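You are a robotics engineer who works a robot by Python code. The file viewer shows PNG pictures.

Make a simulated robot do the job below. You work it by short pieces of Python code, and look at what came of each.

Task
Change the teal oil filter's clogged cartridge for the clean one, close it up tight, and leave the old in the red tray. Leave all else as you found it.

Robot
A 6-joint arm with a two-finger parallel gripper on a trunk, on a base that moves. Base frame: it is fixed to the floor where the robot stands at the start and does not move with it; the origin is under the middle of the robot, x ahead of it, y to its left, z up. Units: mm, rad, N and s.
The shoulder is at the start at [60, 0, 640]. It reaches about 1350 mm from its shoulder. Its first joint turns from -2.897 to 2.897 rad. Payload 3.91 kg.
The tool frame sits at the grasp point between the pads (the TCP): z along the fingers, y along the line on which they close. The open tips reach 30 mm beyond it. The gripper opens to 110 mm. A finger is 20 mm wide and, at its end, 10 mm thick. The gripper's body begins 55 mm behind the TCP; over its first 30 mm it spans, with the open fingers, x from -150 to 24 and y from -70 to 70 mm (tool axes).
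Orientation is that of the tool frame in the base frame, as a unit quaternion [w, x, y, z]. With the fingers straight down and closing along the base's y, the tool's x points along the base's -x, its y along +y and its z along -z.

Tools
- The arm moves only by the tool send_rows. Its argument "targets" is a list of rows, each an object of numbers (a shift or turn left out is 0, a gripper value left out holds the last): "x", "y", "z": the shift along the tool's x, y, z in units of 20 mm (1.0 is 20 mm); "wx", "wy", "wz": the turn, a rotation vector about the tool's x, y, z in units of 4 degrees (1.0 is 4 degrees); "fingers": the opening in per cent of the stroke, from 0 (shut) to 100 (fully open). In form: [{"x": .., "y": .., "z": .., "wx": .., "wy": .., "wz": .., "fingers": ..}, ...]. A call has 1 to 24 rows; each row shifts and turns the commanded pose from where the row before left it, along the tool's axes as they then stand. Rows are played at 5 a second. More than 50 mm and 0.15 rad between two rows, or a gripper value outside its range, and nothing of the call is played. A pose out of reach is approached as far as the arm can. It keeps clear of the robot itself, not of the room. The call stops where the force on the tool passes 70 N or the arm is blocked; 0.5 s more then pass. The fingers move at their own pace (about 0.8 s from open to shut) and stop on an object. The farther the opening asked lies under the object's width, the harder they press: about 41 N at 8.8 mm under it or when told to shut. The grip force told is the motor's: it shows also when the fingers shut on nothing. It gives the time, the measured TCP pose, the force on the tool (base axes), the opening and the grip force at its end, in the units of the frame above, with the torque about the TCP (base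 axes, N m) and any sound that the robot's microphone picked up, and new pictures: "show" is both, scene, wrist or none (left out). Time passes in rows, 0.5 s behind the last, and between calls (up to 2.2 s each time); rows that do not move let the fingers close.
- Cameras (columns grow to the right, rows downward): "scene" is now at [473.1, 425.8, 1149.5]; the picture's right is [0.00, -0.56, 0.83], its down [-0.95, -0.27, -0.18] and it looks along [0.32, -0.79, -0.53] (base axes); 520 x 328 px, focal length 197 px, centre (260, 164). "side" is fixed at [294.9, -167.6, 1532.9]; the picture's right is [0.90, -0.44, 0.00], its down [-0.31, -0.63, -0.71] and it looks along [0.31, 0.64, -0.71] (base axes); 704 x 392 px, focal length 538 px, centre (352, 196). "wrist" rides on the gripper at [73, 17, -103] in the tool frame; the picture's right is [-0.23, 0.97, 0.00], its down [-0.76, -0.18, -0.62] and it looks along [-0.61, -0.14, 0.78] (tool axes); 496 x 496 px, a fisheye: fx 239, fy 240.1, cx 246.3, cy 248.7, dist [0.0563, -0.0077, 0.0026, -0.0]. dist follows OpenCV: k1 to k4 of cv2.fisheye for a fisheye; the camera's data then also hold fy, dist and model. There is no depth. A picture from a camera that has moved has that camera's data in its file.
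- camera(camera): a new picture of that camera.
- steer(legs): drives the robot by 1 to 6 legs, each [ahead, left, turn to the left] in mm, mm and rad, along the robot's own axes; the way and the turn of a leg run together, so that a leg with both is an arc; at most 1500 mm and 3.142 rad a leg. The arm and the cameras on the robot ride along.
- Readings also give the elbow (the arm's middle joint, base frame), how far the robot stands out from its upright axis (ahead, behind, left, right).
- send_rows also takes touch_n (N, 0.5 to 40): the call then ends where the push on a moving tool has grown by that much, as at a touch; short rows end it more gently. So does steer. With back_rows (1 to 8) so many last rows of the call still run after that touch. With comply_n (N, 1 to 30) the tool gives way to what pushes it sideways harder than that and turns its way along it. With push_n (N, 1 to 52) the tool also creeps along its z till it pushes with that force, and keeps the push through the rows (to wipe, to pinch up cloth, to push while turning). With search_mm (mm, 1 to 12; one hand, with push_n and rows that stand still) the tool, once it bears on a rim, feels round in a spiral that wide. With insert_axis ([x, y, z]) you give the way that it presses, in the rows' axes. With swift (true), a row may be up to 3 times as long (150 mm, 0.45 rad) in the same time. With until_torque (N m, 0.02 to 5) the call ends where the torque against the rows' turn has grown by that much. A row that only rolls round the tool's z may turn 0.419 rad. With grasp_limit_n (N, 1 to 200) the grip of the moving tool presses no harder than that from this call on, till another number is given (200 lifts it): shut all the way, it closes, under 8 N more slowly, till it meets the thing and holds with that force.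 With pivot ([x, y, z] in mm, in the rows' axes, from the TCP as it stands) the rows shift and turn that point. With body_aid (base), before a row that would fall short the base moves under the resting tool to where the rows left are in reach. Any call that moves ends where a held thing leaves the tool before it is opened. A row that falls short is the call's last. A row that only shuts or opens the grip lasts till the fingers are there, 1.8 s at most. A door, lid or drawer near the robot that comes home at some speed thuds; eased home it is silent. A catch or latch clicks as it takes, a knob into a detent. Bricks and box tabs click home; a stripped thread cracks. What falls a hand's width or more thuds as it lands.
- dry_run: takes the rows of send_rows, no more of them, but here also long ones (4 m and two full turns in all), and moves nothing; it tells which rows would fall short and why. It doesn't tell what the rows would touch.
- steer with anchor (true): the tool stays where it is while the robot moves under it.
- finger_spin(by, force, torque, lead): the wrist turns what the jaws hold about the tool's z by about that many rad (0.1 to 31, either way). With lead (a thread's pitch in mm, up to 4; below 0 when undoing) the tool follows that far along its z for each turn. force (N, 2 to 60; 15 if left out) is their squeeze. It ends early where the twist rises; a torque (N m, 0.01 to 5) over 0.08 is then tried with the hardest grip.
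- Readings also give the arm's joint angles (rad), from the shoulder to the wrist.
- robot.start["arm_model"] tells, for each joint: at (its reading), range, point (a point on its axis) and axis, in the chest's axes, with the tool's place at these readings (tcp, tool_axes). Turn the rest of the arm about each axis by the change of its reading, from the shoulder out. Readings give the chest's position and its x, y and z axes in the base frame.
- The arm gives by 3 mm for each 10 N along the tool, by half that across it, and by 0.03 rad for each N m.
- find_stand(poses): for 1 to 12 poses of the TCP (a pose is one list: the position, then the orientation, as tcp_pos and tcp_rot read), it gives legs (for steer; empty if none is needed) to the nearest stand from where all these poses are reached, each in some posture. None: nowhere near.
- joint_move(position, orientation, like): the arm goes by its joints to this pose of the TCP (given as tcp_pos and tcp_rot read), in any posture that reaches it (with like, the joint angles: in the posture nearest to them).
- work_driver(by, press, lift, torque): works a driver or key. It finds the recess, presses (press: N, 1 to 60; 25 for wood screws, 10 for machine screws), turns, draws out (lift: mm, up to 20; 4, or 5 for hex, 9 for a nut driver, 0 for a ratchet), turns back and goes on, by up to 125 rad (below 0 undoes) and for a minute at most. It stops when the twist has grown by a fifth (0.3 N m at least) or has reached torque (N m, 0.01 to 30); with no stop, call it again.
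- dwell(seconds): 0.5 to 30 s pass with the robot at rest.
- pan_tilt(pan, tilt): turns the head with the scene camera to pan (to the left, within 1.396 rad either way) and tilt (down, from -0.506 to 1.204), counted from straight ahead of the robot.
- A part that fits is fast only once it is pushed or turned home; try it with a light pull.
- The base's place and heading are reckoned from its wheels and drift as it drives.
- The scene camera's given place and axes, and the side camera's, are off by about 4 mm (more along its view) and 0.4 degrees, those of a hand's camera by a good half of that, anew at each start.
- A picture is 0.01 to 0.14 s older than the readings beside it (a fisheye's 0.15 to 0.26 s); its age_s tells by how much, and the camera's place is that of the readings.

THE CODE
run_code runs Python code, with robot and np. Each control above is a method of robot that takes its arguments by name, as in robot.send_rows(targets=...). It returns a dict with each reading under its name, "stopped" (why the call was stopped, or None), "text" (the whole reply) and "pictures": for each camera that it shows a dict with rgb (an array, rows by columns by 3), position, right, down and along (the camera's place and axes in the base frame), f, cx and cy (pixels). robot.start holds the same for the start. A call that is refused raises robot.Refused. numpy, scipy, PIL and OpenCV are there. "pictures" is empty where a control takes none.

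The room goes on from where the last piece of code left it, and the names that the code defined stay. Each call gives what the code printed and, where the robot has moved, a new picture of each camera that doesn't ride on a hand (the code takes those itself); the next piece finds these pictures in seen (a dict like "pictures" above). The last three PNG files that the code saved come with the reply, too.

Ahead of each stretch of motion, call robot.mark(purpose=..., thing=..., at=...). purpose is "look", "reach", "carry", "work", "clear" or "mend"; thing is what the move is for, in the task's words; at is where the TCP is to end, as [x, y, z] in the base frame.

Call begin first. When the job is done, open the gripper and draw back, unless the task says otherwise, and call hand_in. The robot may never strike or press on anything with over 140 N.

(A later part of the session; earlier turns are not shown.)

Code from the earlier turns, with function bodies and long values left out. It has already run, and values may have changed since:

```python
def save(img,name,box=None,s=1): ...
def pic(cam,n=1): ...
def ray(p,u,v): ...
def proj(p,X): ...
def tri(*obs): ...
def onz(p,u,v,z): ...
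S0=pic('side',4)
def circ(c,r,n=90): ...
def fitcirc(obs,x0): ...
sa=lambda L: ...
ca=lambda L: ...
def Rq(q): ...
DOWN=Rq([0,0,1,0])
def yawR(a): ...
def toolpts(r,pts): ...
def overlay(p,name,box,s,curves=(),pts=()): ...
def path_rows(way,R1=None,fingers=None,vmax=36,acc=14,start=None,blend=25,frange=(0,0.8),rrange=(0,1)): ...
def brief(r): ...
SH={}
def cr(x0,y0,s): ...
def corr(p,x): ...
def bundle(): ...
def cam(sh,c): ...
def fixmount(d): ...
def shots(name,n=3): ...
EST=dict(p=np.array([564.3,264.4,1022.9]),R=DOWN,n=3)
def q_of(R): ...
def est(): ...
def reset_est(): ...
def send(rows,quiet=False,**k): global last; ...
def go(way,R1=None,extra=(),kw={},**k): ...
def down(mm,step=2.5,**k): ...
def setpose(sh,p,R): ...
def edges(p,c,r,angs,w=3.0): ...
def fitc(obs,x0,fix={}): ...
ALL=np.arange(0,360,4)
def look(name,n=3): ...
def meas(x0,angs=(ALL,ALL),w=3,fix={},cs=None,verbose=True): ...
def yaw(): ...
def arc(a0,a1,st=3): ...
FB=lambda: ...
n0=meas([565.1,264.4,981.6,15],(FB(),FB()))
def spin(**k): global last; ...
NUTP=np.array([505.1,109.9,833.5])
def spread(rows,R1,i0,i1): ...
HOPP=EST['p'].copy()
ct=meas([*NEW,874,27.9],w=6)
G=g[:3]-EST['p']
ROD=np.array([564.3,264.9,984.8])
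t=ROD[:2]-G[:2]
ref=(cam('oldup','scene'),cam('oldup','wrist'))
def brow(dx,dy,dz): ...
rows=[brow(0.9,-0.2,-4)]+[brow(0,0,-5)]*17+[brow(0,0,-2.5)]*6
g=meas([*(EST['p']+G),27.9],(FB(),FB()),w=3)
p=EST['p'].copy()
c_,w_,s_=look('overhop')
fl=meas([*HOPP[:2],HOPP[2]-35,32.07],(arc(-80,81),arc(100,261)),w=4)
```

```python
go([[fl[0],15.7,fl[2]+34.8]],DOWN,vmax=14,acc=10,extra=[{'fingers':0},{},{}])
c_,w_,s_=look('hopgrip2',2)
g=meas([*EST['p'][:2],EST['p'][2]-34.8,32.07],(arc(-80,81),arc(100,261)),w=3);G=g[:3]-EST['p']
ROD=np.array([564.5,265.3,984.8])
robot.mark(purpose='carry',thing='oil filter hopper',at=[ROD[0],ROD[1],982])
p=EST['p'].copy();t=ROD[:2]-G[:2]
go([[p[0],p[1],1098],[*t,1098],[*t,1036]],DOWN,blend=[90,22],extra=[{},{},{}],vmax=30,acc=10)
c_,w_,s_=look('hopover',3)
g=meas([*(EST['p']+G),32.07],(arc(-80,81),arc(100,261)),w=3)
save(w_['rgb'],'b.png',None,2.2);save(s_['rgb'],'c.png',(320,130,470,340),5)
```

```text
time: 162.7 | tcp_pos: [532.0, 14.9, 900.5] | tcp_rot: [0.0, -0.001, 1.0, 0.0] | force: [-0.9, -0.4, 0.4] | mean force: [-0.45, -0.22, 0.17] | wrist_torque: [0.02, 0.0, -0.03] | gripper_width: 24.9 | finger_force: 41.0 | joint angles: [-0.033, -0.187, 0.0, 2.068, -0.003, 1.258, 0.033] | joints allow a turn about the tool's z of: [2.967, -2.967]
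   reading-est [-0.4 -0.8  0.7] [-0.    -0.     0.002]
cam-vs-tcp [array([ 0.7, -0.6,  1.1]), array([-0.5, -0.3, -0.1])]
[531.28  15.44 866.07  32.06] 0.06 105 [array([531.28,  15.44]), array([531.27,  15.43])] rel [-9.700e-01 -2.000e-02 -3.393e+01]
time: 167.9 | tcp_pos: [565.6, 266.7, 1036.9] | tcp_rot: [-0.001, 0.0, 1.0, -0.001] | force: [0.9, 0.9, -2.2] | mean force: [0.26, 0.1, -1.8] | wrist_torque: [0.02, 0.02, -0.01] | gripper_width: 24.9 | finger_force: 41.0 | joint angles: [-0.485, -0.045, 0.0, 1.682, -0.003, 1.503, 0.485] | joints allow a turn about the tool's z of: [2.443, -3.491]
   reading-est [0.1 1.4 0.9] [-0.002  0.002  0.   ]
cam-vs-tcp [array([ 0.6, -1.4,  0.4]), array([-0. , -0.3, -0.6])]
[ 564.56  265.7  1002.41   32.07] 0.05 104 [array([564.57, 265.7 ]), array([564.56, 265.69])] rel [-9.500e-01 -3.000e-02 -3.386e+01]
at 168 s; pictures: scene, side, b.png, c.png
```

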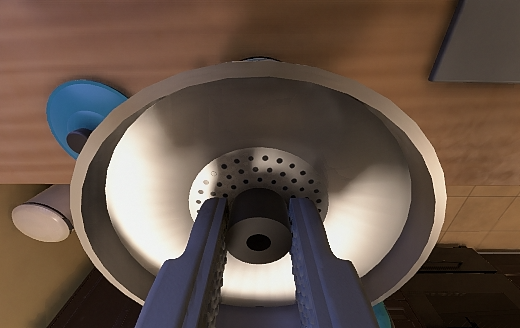

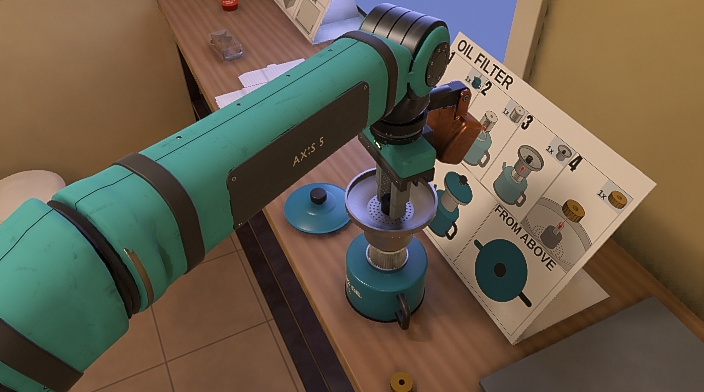

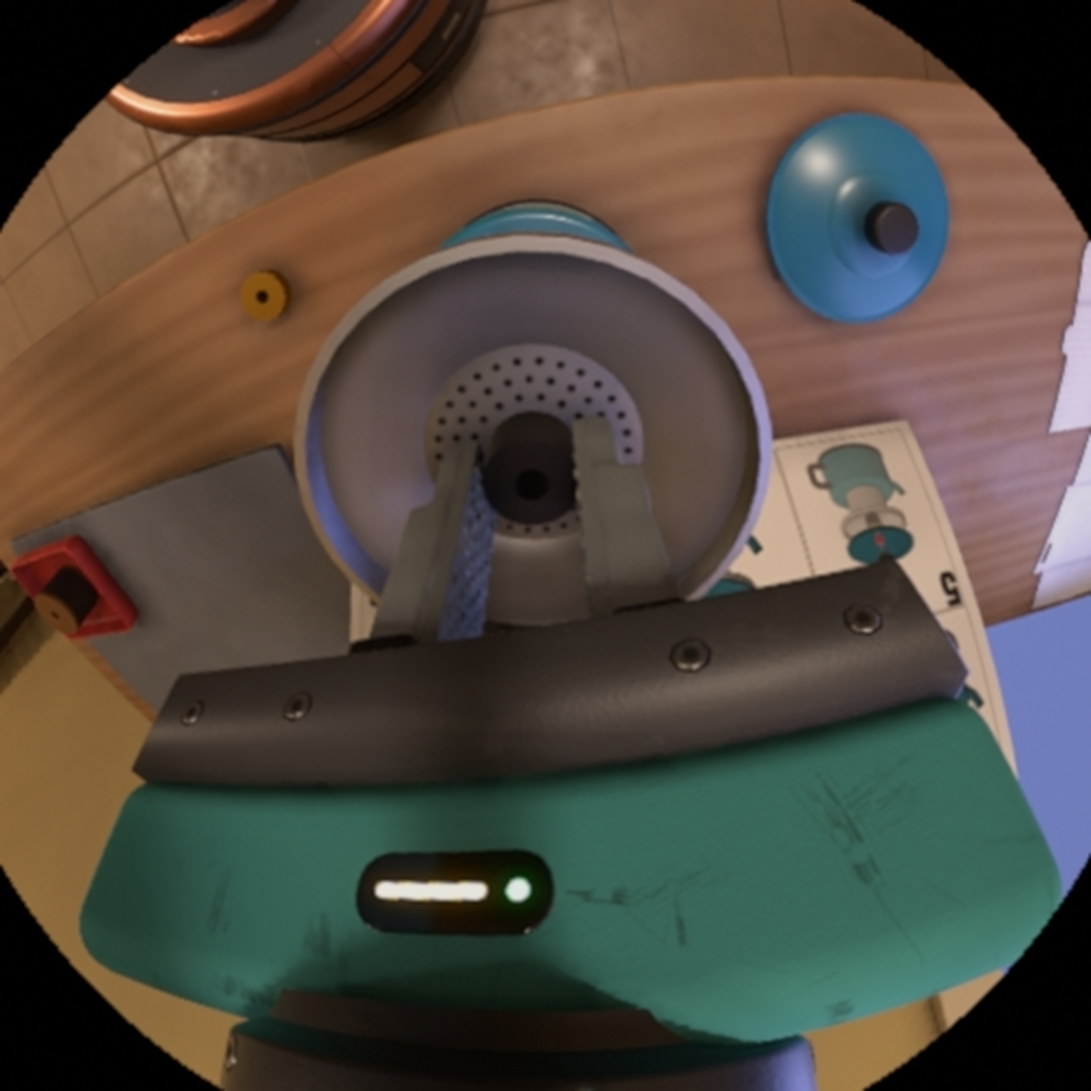

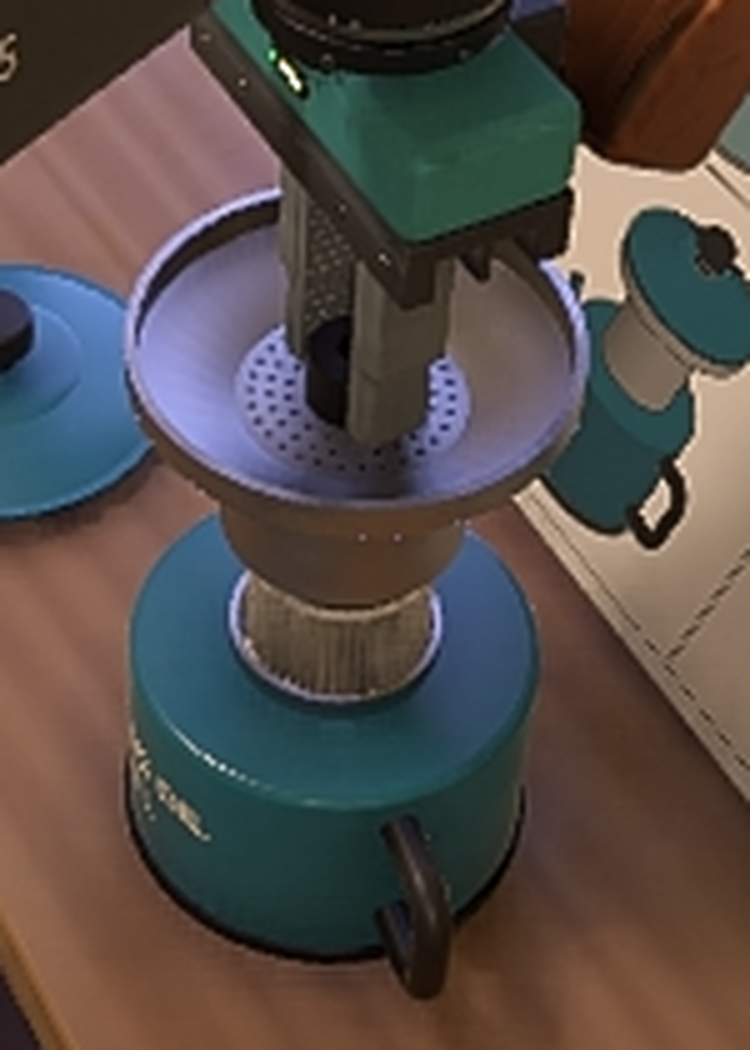

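```python
for sh in ('overhub','overold','newover','newseat','hopover'):
    w=cam(sh,'wrist');o=[]
    for x0 in ([540.3,469.4,830,64],[505.1,109.9,833.5,15]):
        x=np.array(x0,float)
        for ww in (3,1.5): x=fitc([(w,edges(w,x[:3],x[3],ALL,ww))],x,{2:x0[2]})[0]
        o.append(x[:2])
    print(sh,o,np.mean(o,0))
rows=[brow(0,-0.3,-4)]+[brow(0,0,-3)]*6+[brow(0,0,-4)]*6+[brow(0,0,-2)]*9
send(rows,touch_n=7)
c_,w_,s_=look('hopseat',3)
g=meas([*(EST['p']+G),32.07],(arc(-80,81),arc(100,261)),w=3)
save(np.hstack([c_['rgb'][120:328,180:340],SH['hubgrip']['scene']['rgb'][120:328,180:340]]),'a.png',None,4)
save(np.hstack([s_['rgb'][180:330,335:445],SH['hubgrip']['side']['rgb'][180:330,335:445]]),'c.png',None,6)
```

```text
overhub [array([537.97, 468.51]), array([504.93, 109.85])] [521.45 289.18]
overold [array([539.32, 469.12]), array([506.34, 111.62])] [522.83 290.37]
newover [array([540.09, 468.76]), array([507.03, 109.48])] [523.56 289.12]
newseat [array([539.21, 469.96]), array([506.02, 110.47])] [522.615 290.215]
hopover [array([538.9 , 469.69]), array([505.57, 110.23])] [522.235 289.96 ]
time: 172.4 | tcp_pos: [566.5, 265.6, 982.6] | tcp_rot: [0.0, 0.0, 1.0, -0.001] | force: [-0.1, 0.1, -1.2] | wrist_torque: [-0.02, -0.02, 0.01] | gripper_width: 24.8 | finger_force: 40.6 | joint angles: [-0.485, -0.042, 0.0, 1.778, -0.003, 1.405, 0.483] | joints allow a turn about the tool's z of: [2.443, -3.491] | stopped in row 20: the force on the tool changed by as much as was asked; the commanded pose now lies on the row's line, as far along as the tool got
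   reading-est [ 1.   0.2 10.3] [-0.0015 -0.0005  0.    ]
cam-vs-tcp [array([-0.3, -1. ,  0.6]), array([-0.3, -1.3, -0.2])]
[564.81 265.44 948.76  32.07] 0.04 104 [array([564.81, 265.43]), array([564.81, 265.44])] rel [ -1.    -0.04 -33.84]
at 172 s; pictures: scene, side, a.png, c.png
```

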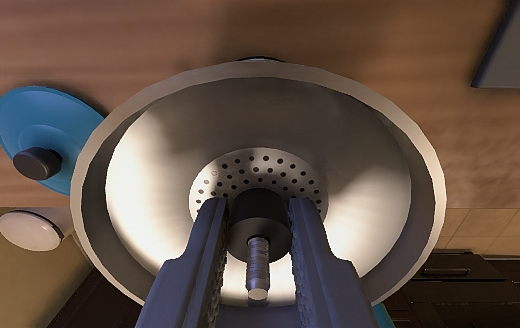

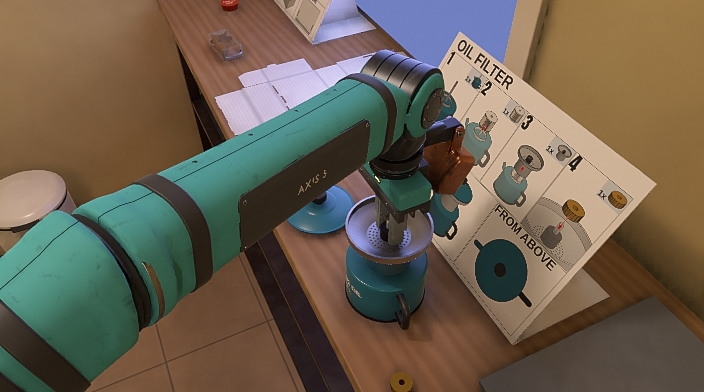

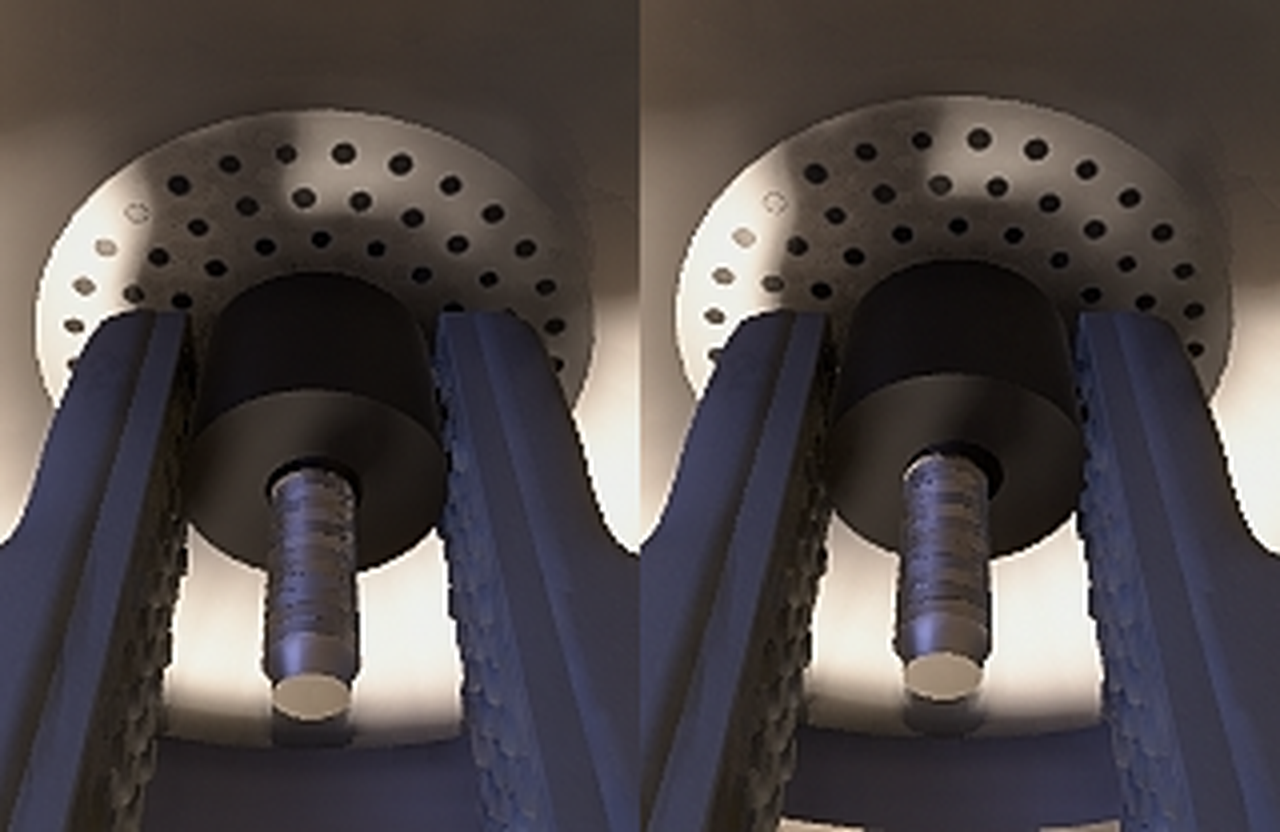

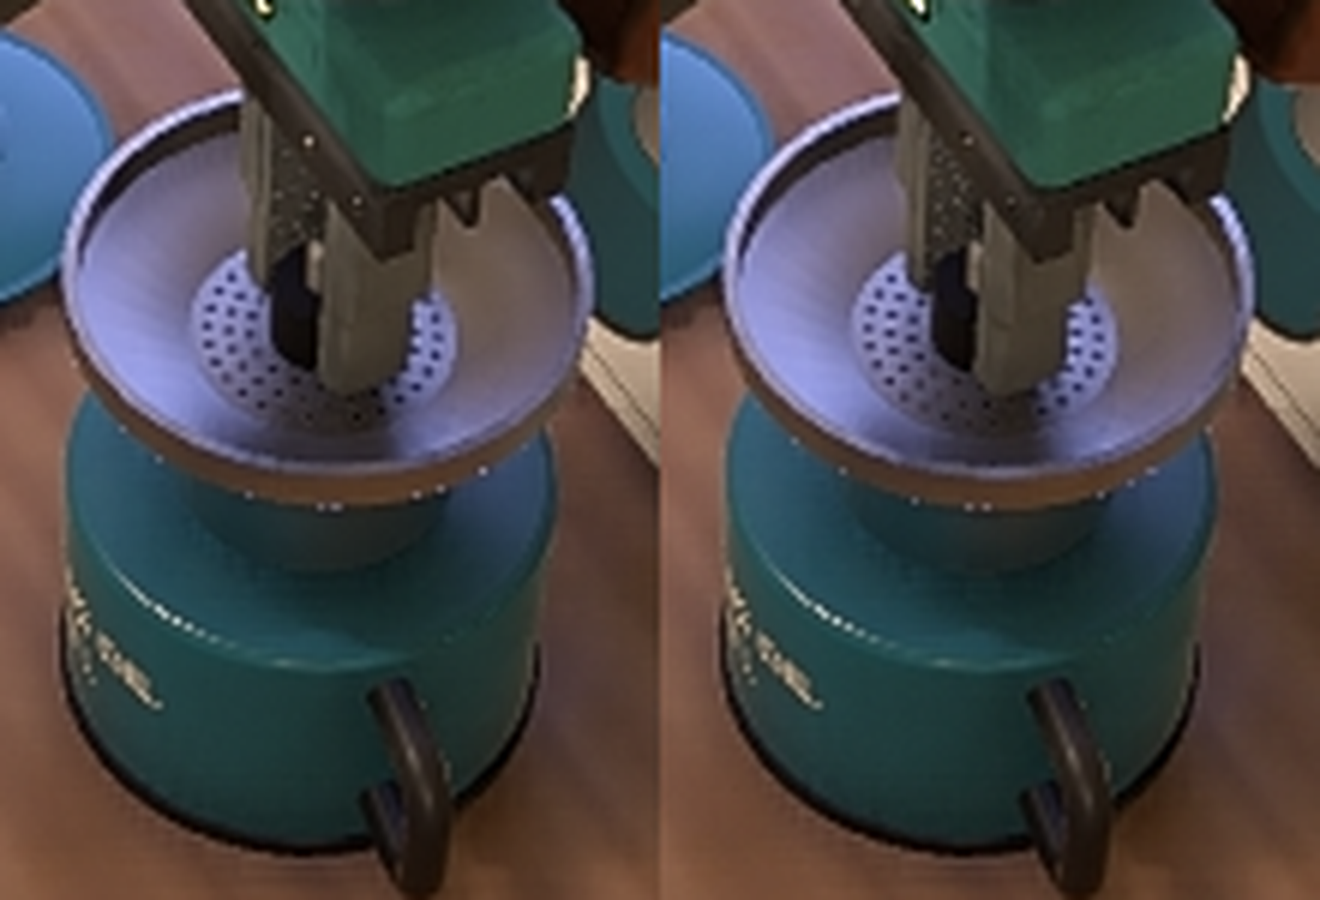

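```python
p=EST['p'].copy()
robot.mark(purpose='clear',thing='oil filter hopper',at=[p[0],p[1],1035])
send([{'z':0.025},{'fingers':42/1.1}],quiet=True)
robot.mark(purpose='reach',thing='brass nut',at=[NUTP[0],NUTP[1],853])
go([[p[0],p[1],1045],[*NUTP[:2],1035],[*NUTP[:2],876]],DOWN,blend=[22,55],extra=[{},{},{}],vmax=30,acc=10)
c_,w_,s_=look('overnut2')
n1=meas([*NUTP,15],(FB(),FB()),w=5)
save(c_['rgb'],'a.png',(160,100,360,280),4)
```

```text
time: 177.4 | tcp_pos: [505.4, 108.7, 876.5] | tcp_rot: [-0.001, 0.0, 1.0, 0.0] | force: [0.0, 0.1, 0.2] | mean force: [0.11, 0.11, -0.08] | wrist_torque: [-0.02, -0.01, 0.0] | gripper_width: 42.0 | finger_force: 0.0 | joint angles: [-0.241, -0.201, 0.0, 2.129, 0.0, 1.213, 0.241] | joints allow a turn about the tool's z of: [2.618, -3.142]
   reading-est [ 0.3 -1.2  0.5] [ 0.     0.002 -0.   ]
cam-vs-tcp [array([-0.5, -0. , -0.4]), array([-1.6,  1.5, -1. ])]
[505.67 109.89 834.33  15.16] 0.08 141 [array([505.67, 109.9 ]), array([505.67, 109.89])] rel [  0.48   0.35 -41.82]
at 177 s; pictures: scene, side, a.png
```

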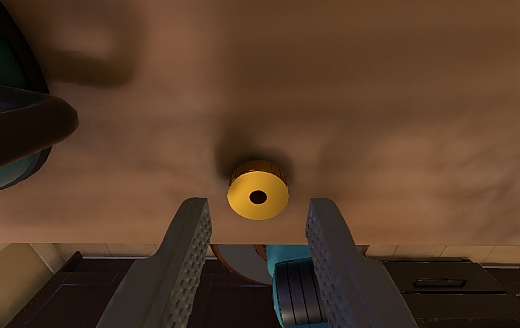

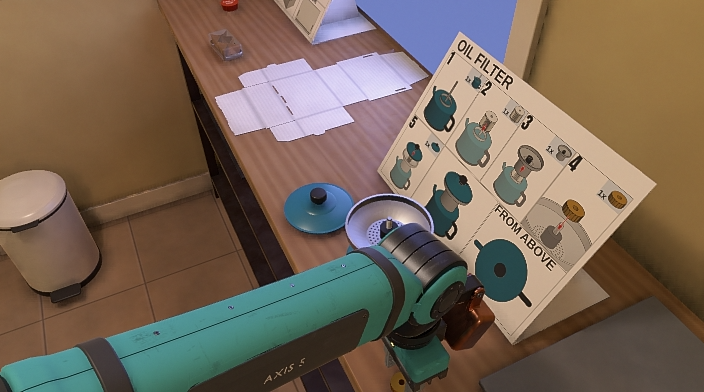

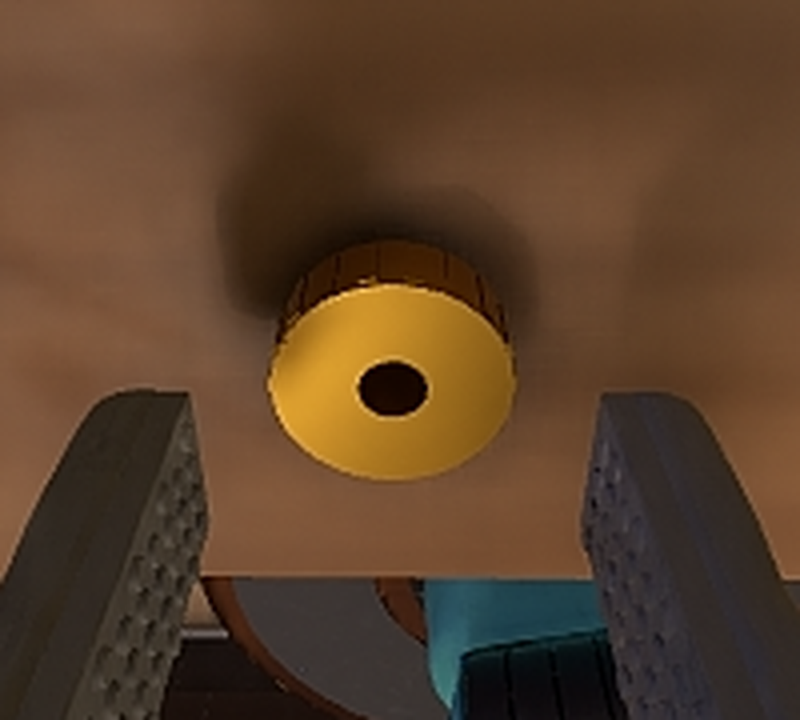

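```python
go([[n1[0]-0.5,n1[1],n1[2]+20.3]],DOWN,vmax=10,acc=7,extra=[{'fingers':0},{},{}])
c_,w_,s_=look('nutgrip2',2)
g=meas([*EST['p'][:2],EST['p'][2]-20,15.1],(FB(),FB()),w=4);G=g[:3]-EST['p']
ROD=np.array([564.5,265.4,984.8])
robot.mark(purpose='carry',thing='brass nut',at=[ROD[0],ROD[1],1006])
p=EST['p'].copy();t=ROD[:2]-G[:2]
go([[p[0],p[1],1048],[*t,1048],[*t,1027]],DOWN,blend=[55,15],extra=[{},{},{}],vmax=30,acc=10)
c_,w_,s_=look('nutover',3)
g=meas([*(EST['p']+G),15.1],(FB(),FB()),w=3)
fl=meas([564.6,265.4,948.8,32.0],(arc(-80,81),arc(100,261)))
save(c_['rgb'],'a.png',(180,100,340,280),6);save(w_['rgb'],'b.png',(180,110,300,250),7)
```

```text
time: 179.5 | tcp_pos: [505.4, 108.3, 853.2] | tcp_rot: [-0.002, 0.0, 1.0, 0.0] | force: [-1.1, 0.6, -0.4] | mean force: [0.3, -0.41, -0.28] | wrist_torque: [-0.01, -0.06, 0.01] | gripper_width: 28.8 | finger_force: 41.1 | joint angles: [-0.243, -0.187, 0.0, 2.157, 0.0, 1.173, 0.243] | joints allow a turn about the tool's z of: [2.618, -3.142]
   reading-est [ 0.2 -1.6 -1.4] [-0.     0.004  0.   ]
cam-vs-tcp [array([0.3, 1.3, 1.5]), array([-1.3,  0.6,  1.3])]
[504.81 109.27 833.89  15.16] 0.08 125 [array([504.81, 109.28]), array([504.81, 109.24])] rel [ -0.43  -0.14 -20.31]
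time: 183.6 | tcp_pos: [565.0, 265.1, 1028.0] | tcp_rot: [-0.002, 0.0, 1.0, 0.0] | force: [-0.3, 0.2, 0.0] | mean force: [0.2, -0.06, -0.48] | wrist_torque: [-0.01, 0.02, -0.02] | gripper_width: 28.8 | finger_force: 41.2 | joint angles: [-0.485, -0.045, 0.0, 1.7, 0.0, 1.487, 0.485] | joints allow a turn about the tool's z of: [2.443, -3.491]
   reading-est [ 0.1 -0.4  1. ] [ 0.     0.004 -0.   ]
cam-vs-tcp [array([0.4, 0.4, 0.2]), array([ 0.3, -0.7,  0.2])]
[ 564.5   265.29 1007.     15.12] 0.11 135 [array([564.5 , 265.31]), array([564.49, 265.27])] rel [ -0.45  -0.12 -20.3 ]
[564.75 264.52 948.69  31.99] 0.08 107 [array([564.75, 264.45]), array([564.76, 264.57])] rel [ -0.2   -0.89 -78.61]
at 184 s; pictures: scene, side, a.png, b.png
```

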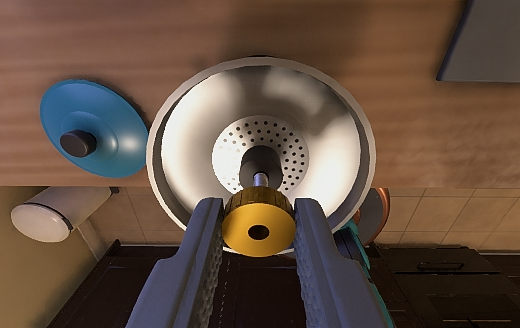

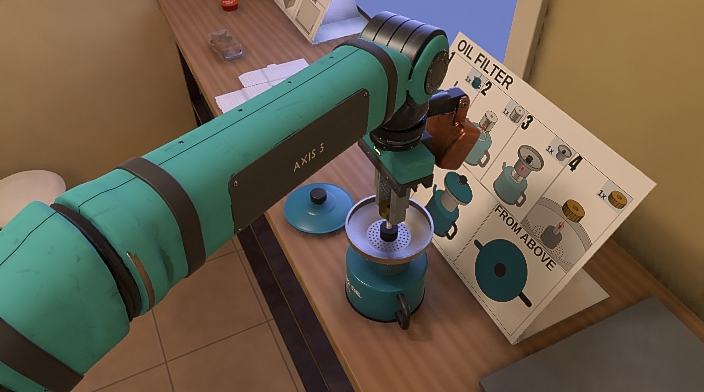

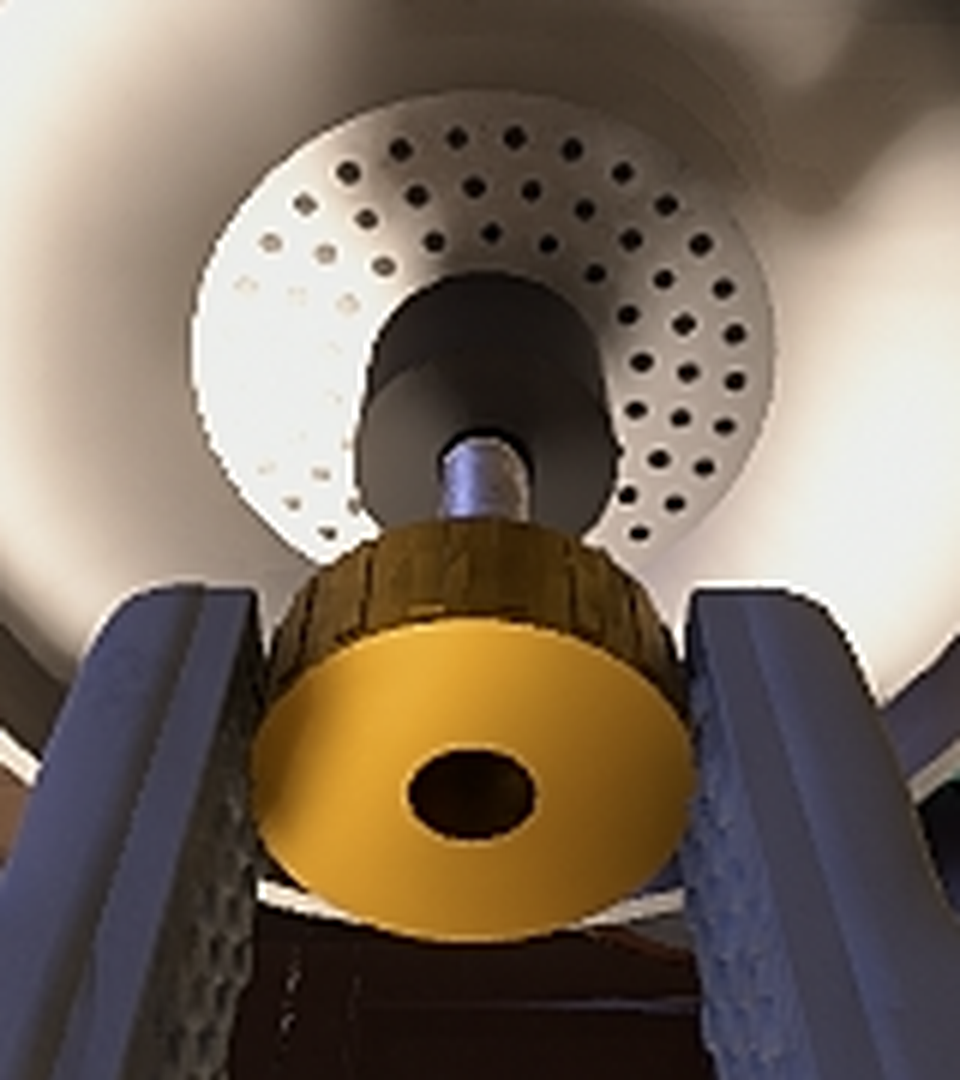

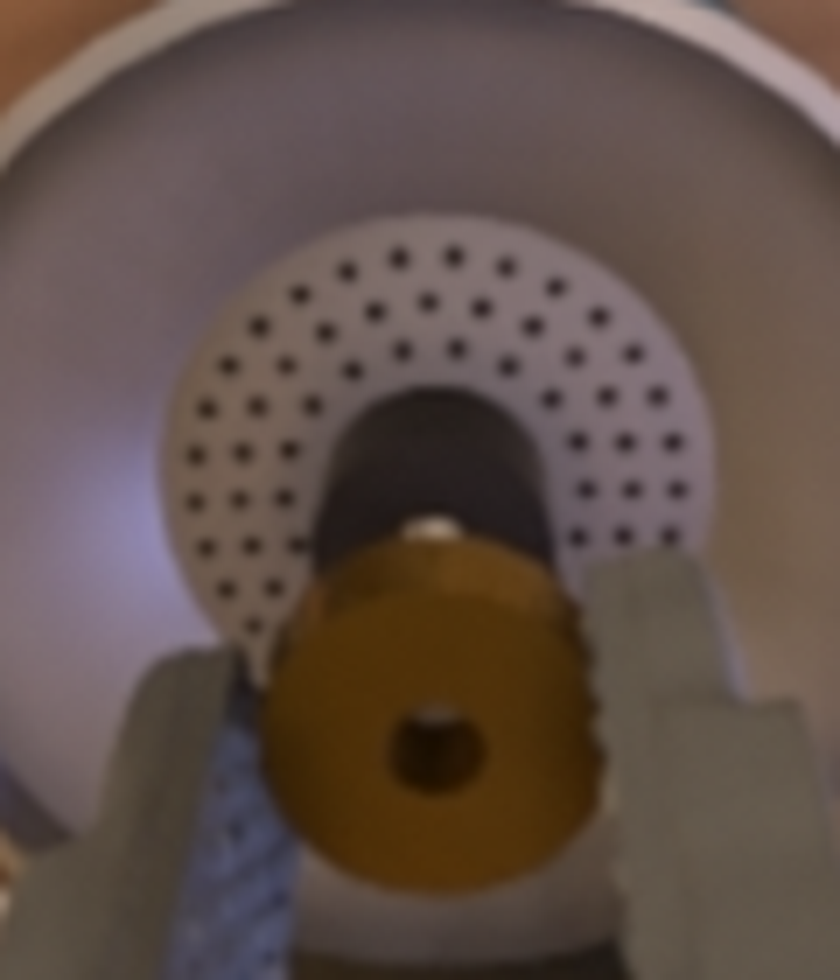

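```python
rows=[brow(-0.1,-0.7,-4),brow(0,0,-4)]+[brow(0,0,-2)]*10
send(rows,touch_n=4)
c_,w_,s_=look('nuton',3)
g=meas([*(EST['p']+G),15.1],(FB(),FB()),w=3)
fl=meas([564.6,264.6,948.8,32.0],(arc(-80,81),arc(100,261)));print(g[2]-fl[2])
save(c_['rgb'],'a.png',(180,100,340,280),6)
cs=(cam('nutloose','scene'),cam('nutloose','wrist'));print('first',meas([564.3,264.5,949,32],(np.arange(-60,101,3),np.arange(120,281,3)),cs=cs),n0)
```

```text
time: 186.2 | tcp_pos: [564.7, 265.1, 1005.6] | tcp_rot: [-0.002, 0.0, 1.0, 0.0] | force: [0.8, 1.2, -0.6] | wrist_torque: [0.01, 0.0, -0.03] | gripper_width: 28.8 | finger_force: 41.1 | joint angles: [-0.483, -0.045, 0.0, 1.74, 0.002, 1.449, 0.483] | joints allow a turn about the tool's z of: [2.443, -3.491] | stopped in row 11: the force on the tool changed by as much as was asked; the commanded pose now lies on the row's line, as far along as the tool got
   reading-est [-0.2  0.4  6.3] [ 0.     0.003 -0.   ]
cam-vs-tcp [array([ 0.4, -0.4,  1.2]), array([-0.5, -1. ,  0.9])]
[564.38 264.75 985.1   15.09] 0.1 139 [array([564.39, 264.79]), array([564.37, 264.68])] rel [ -0.43  -0.08 -20.5 ]
[564.87 264.7  948.27  32.03] 0.06 94 [array([564.88, 264.65]), array([564.87, 264.73])] rel [  0.06  -0.13 -57.33]
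36.83000000000004
[564.11 264.52 949.05  31.97] 0.05 101 [array([564.11, 264.52]), array([564.11, 264.52])] rel [ -0.7   -0.31 -56.55]
first [564.11 264.52 949.05  31.97] [564.09 264.41 980.87  15.03]
at 186 s; pictures: scene, side, a.png
```

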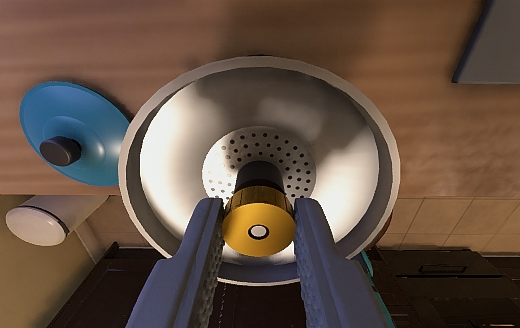

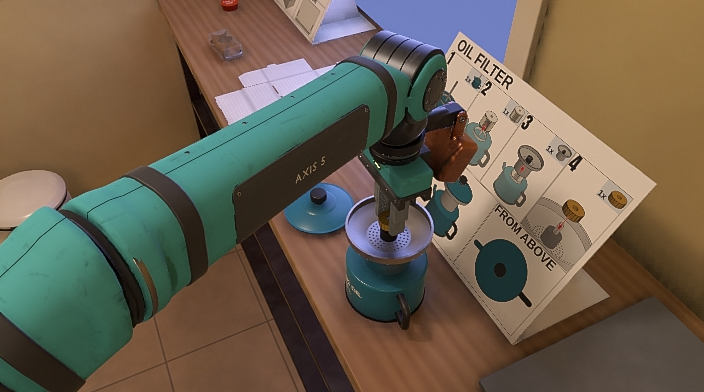

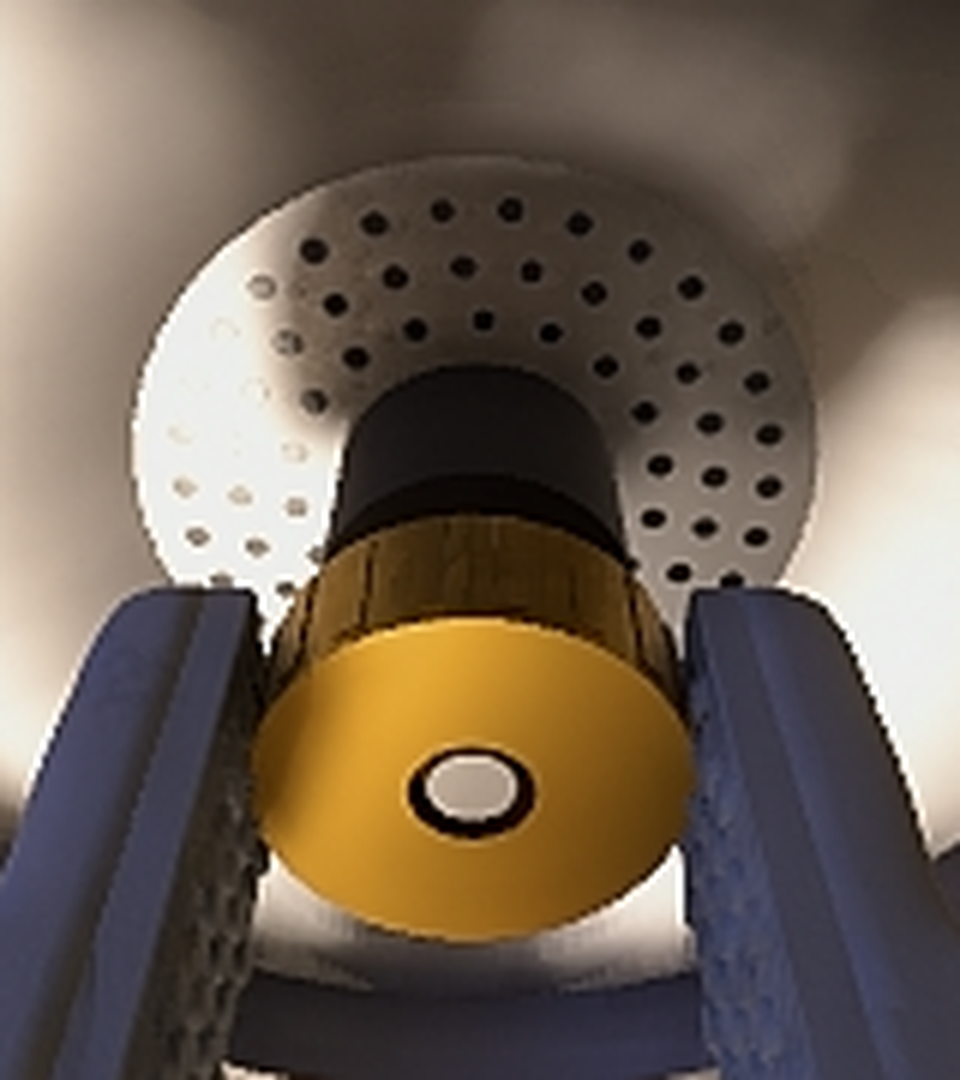

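```python
print(robot.dry_run(targets=[{'wz':5.7}]*6)['text'])
robot.mark(purpose='work',thing='brass nut',at=[564.5,264.7,1000])
send([brow(-0.2,0,-0.9)])
spin(by=12.57,force=20,lead=1.25)
c_,w_,s_=look('nut4')
n1=meas([564.4,264.7,982.8,15.05],(FB(),FB()),w=5);fl=meas([564.7,264.7,948.5,32.0],(arc(-80,81),arc(100,261)),w=4);print(n1[2]-fl[2])
save(c_['rgb'],'a.png',(180,100,340,280),6)
```

```text
every row is in reach
time: 186.5 | tcp_pos: [564.7, 265.1, 1005.6] | tcp_rot: [-0.002, 0.0, 1.0, 0.0] | force: [0.9, 0.3, 0.4] | wrist_torque: [-0.01, 0.02, 0.03] | gripper_width: 28.8 | finger_force: 40.6 | joint angles: [-0.483, -0.045, 0.0, 1.74, 0.002, 1.449, 0.483] | joints allow a turn about the tool's z of: [2.443, -3.491]
   reading-est [0.1 0.3 0.9] [ 0.      0.0022 -0.    ]
time: 218.2 | tcp_pos: [564.7, 263.9, 1003.0] | tcp_rot: [0.001, 0.002, 1.0, 0.001] | force: [-0.3, 0.4, 0.3] | mean force: [0.19, 0.14, 0.74] | wrist_torque: [0.0, 0.0, 0.02] | gripper_width: 45.1 | finger_force: 0.0 | joint angles: [-0.483, -0.049, 0.0, 1.747, 0.002, 1.438, 0.487] | fingers rolled: 12.566 | strokes: 6
cam-vs-tcp [array([0.3, 0.3, 1.3]), array([0.2, 0.5, 0.8])]
[564.22 264.6  982.29  15.12] 0.11 136 [array([564.22, 264.72]), array([564.19, 264.39])] rel [ -0.44   0.09 -20.71]
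[564.76 264.55 948.16  32.07] 0.05 94 [array([564.75, 264.6 ]), array([564.76, 264.52])] rel [ 1.000e-01  4.000e-02 -5.484e+01]
34.129999999999995
at 218 s; pictures: scene, side, a.png
```

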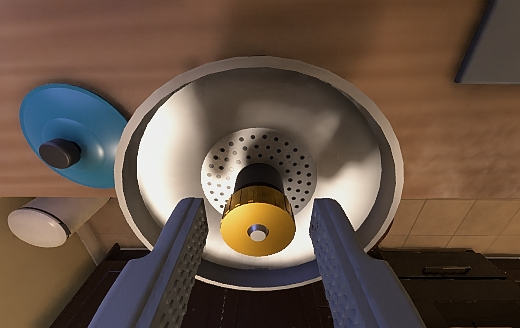

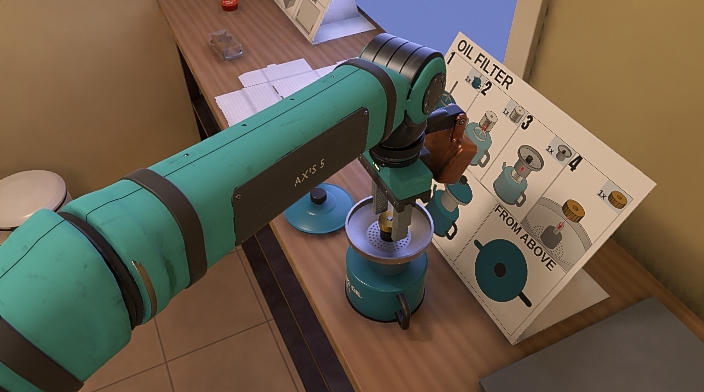

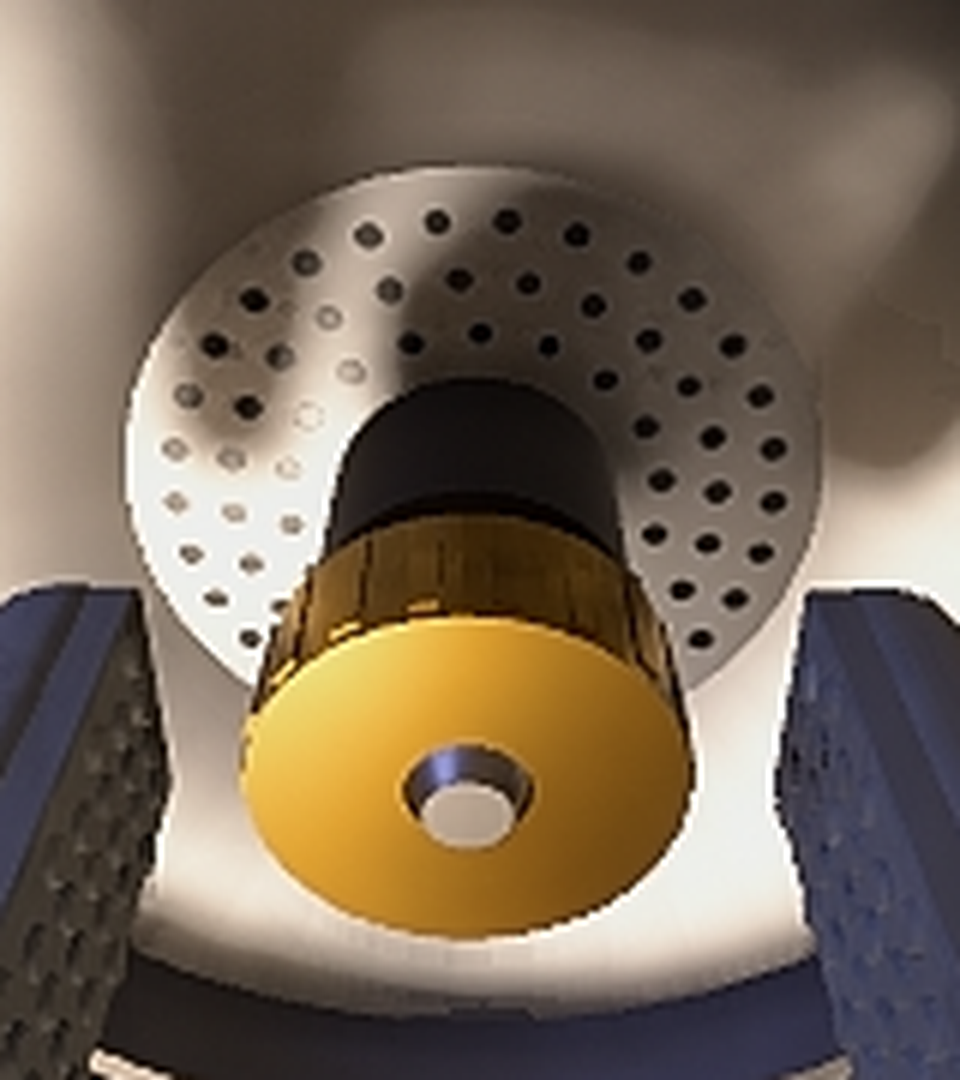

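```python
spin(by=13.5,force=20,lead=1.25)
c_,w_,s_=look('nut5')
n1=meas([564.4,264.7,980.2,15.05],(FB(),FB()),w=5);fl=meas([564.7,264.7,948.5,32.0],(arc(-80,81),arc(100,261)),w=4);print(n1[2]-fl[2],np.degrees(yaw()))
save(c_['rgb'],'a.png',(180,100,340,280),6)
```

```text
time: 261.3 | tcp_pos: [564.0, 265.8, 1000.0] | tcp_rot: [-0.001, -0.669, 0.743, 0.002] | force: [-0.4, 1.2, -0.2] | mean force: [-0.07, 0.12, 0.15] | wrist_torque: [0.0, -0.03, 0.03] | gripper_width: 45.1 | finger_force: 0.0 | joint angles: [-0.483, -0.047, 0.0, 1.751, 0.003, 1.436, -0.983] | fingers rolled: 13.177 | strokes: 8 | stopped: it turns too hard, or the strokes slip, at about 0.44 N m
cam-vs-tcp [array([ 1.3, -0.8,  1.2]), array([ 0.7, -2.1,  0.7])]
[563.68 264.98 980.39  15.08] 0.14 136 [array([563.5 , 265.01]), array([564.34, 264.87])] rel [ -0.72  -0.04 -19.61]
[563.96 264.96 948.83  31.84] 0.17 91 [array([563.8 , 264.99]), array([564.49, 264.82])] rel [ -0.44  -0.06 -51.17]
31.559999999999945 83.99983162862662
at 261 s; pictures: scene, side, a.png
```

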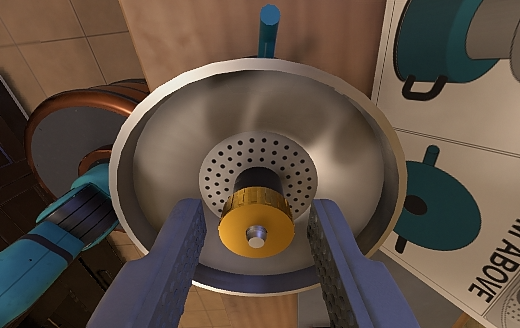

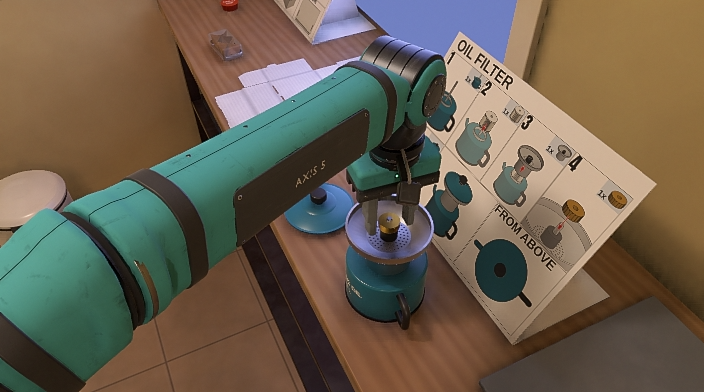

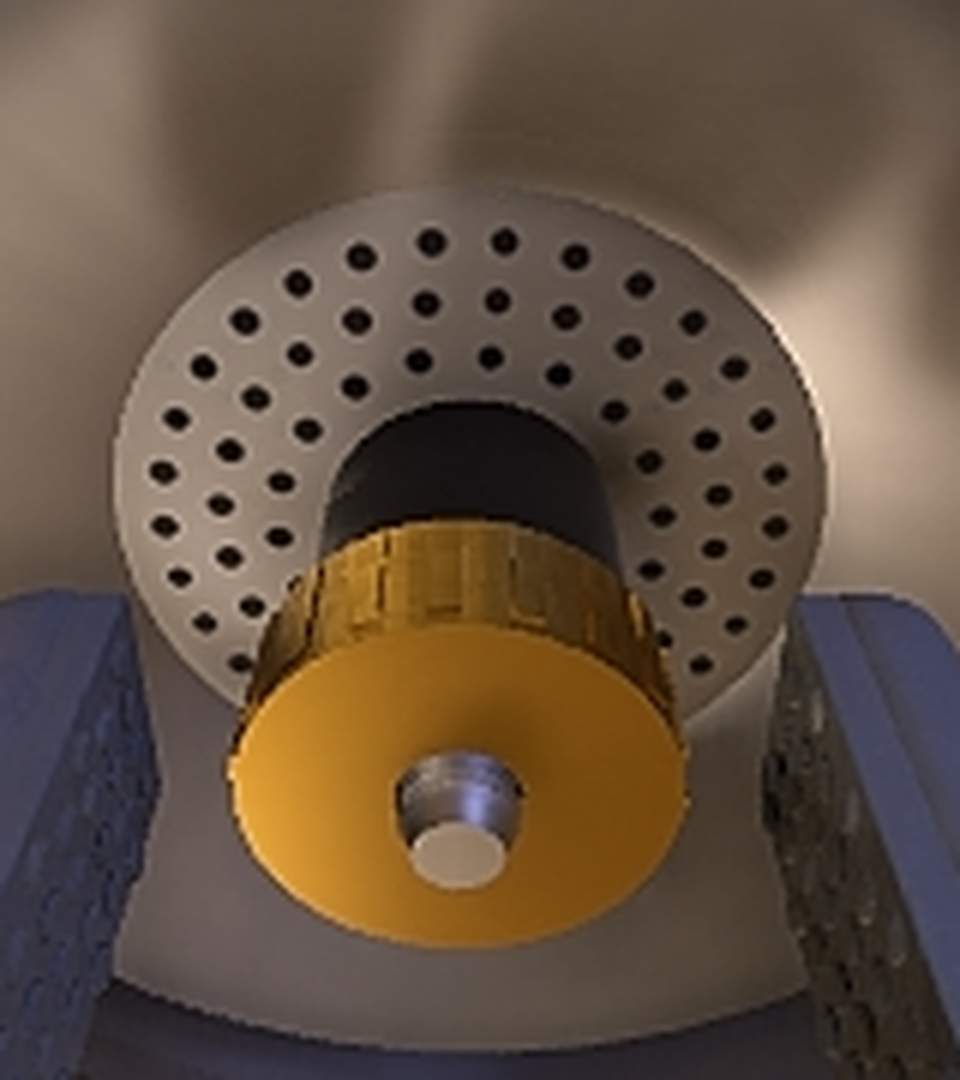

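```python
send([{'fingers':0}],grasp_limit_n=32)
send([{'wz':0.3}]*14,until_torque=0.55)
c_,w_,s_=look('nut6')
print(np.degrees(yaw()))
save(np.hstack([SH['nut5']['scene']['rgb'][120:280,190:330],c_['rgb'][120:280,190:330]]),'a.png',None,5)
save(np.hstack([S0['rgb'][180:340,335:445],s_['rgb'][180:340,335:445]]),'c.png',None,6)
```

```text
time: 262.4 | tcp_pos: [564.1, 265.6, 1000.5] | tcp_rot: [0.001, -0.669, 0.743, 0.003] | force: [1.5, -0.4, 0.5] | mean force: [0.44, 0.14, 0.29] | wrist_torque: [0.07, -0.04, -0.07] | gripper_width: 28.5 | finger_force: 29.6 | joint angles: [-0.482, -0.047, 0.0, 1.751, 0.007, 1.436, -0.986] | joints allow a turn about the tool's z of: [3.84, -1.92]
   reading-est [-0.3  0.6  0.5] [ 0.0042 -0.0016 -0.    ]
time: 267.1 | tcp_pos: [564.0, 265.6, 1000.4] | tcp_rot: [-0.001, -0.558, 0.83, 0.004] | force: [-4.3, 0.6, 1.1] | wrist_torque: [0.04, 0.05, 0.25] | gripper_width: 29.2 | finger_force: 31.8 | joint angles: [-0.48, -0.047, 0.0, 1.751, 0.007, 1.436, -0.707] | joints allow a turn about the tool's z of: [3.665, -2.269]
   reading-est [-0.3  0.4  0.2] [0.0029 0.0023 0.0109]
cam-vs-tcp [array([ 1.1, -0.9,  1.1]), array([ 1.4, -1.6,  0.7])]
67.3560638869151
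at 267 s; pictures: scene, side, a.png, c.png
```

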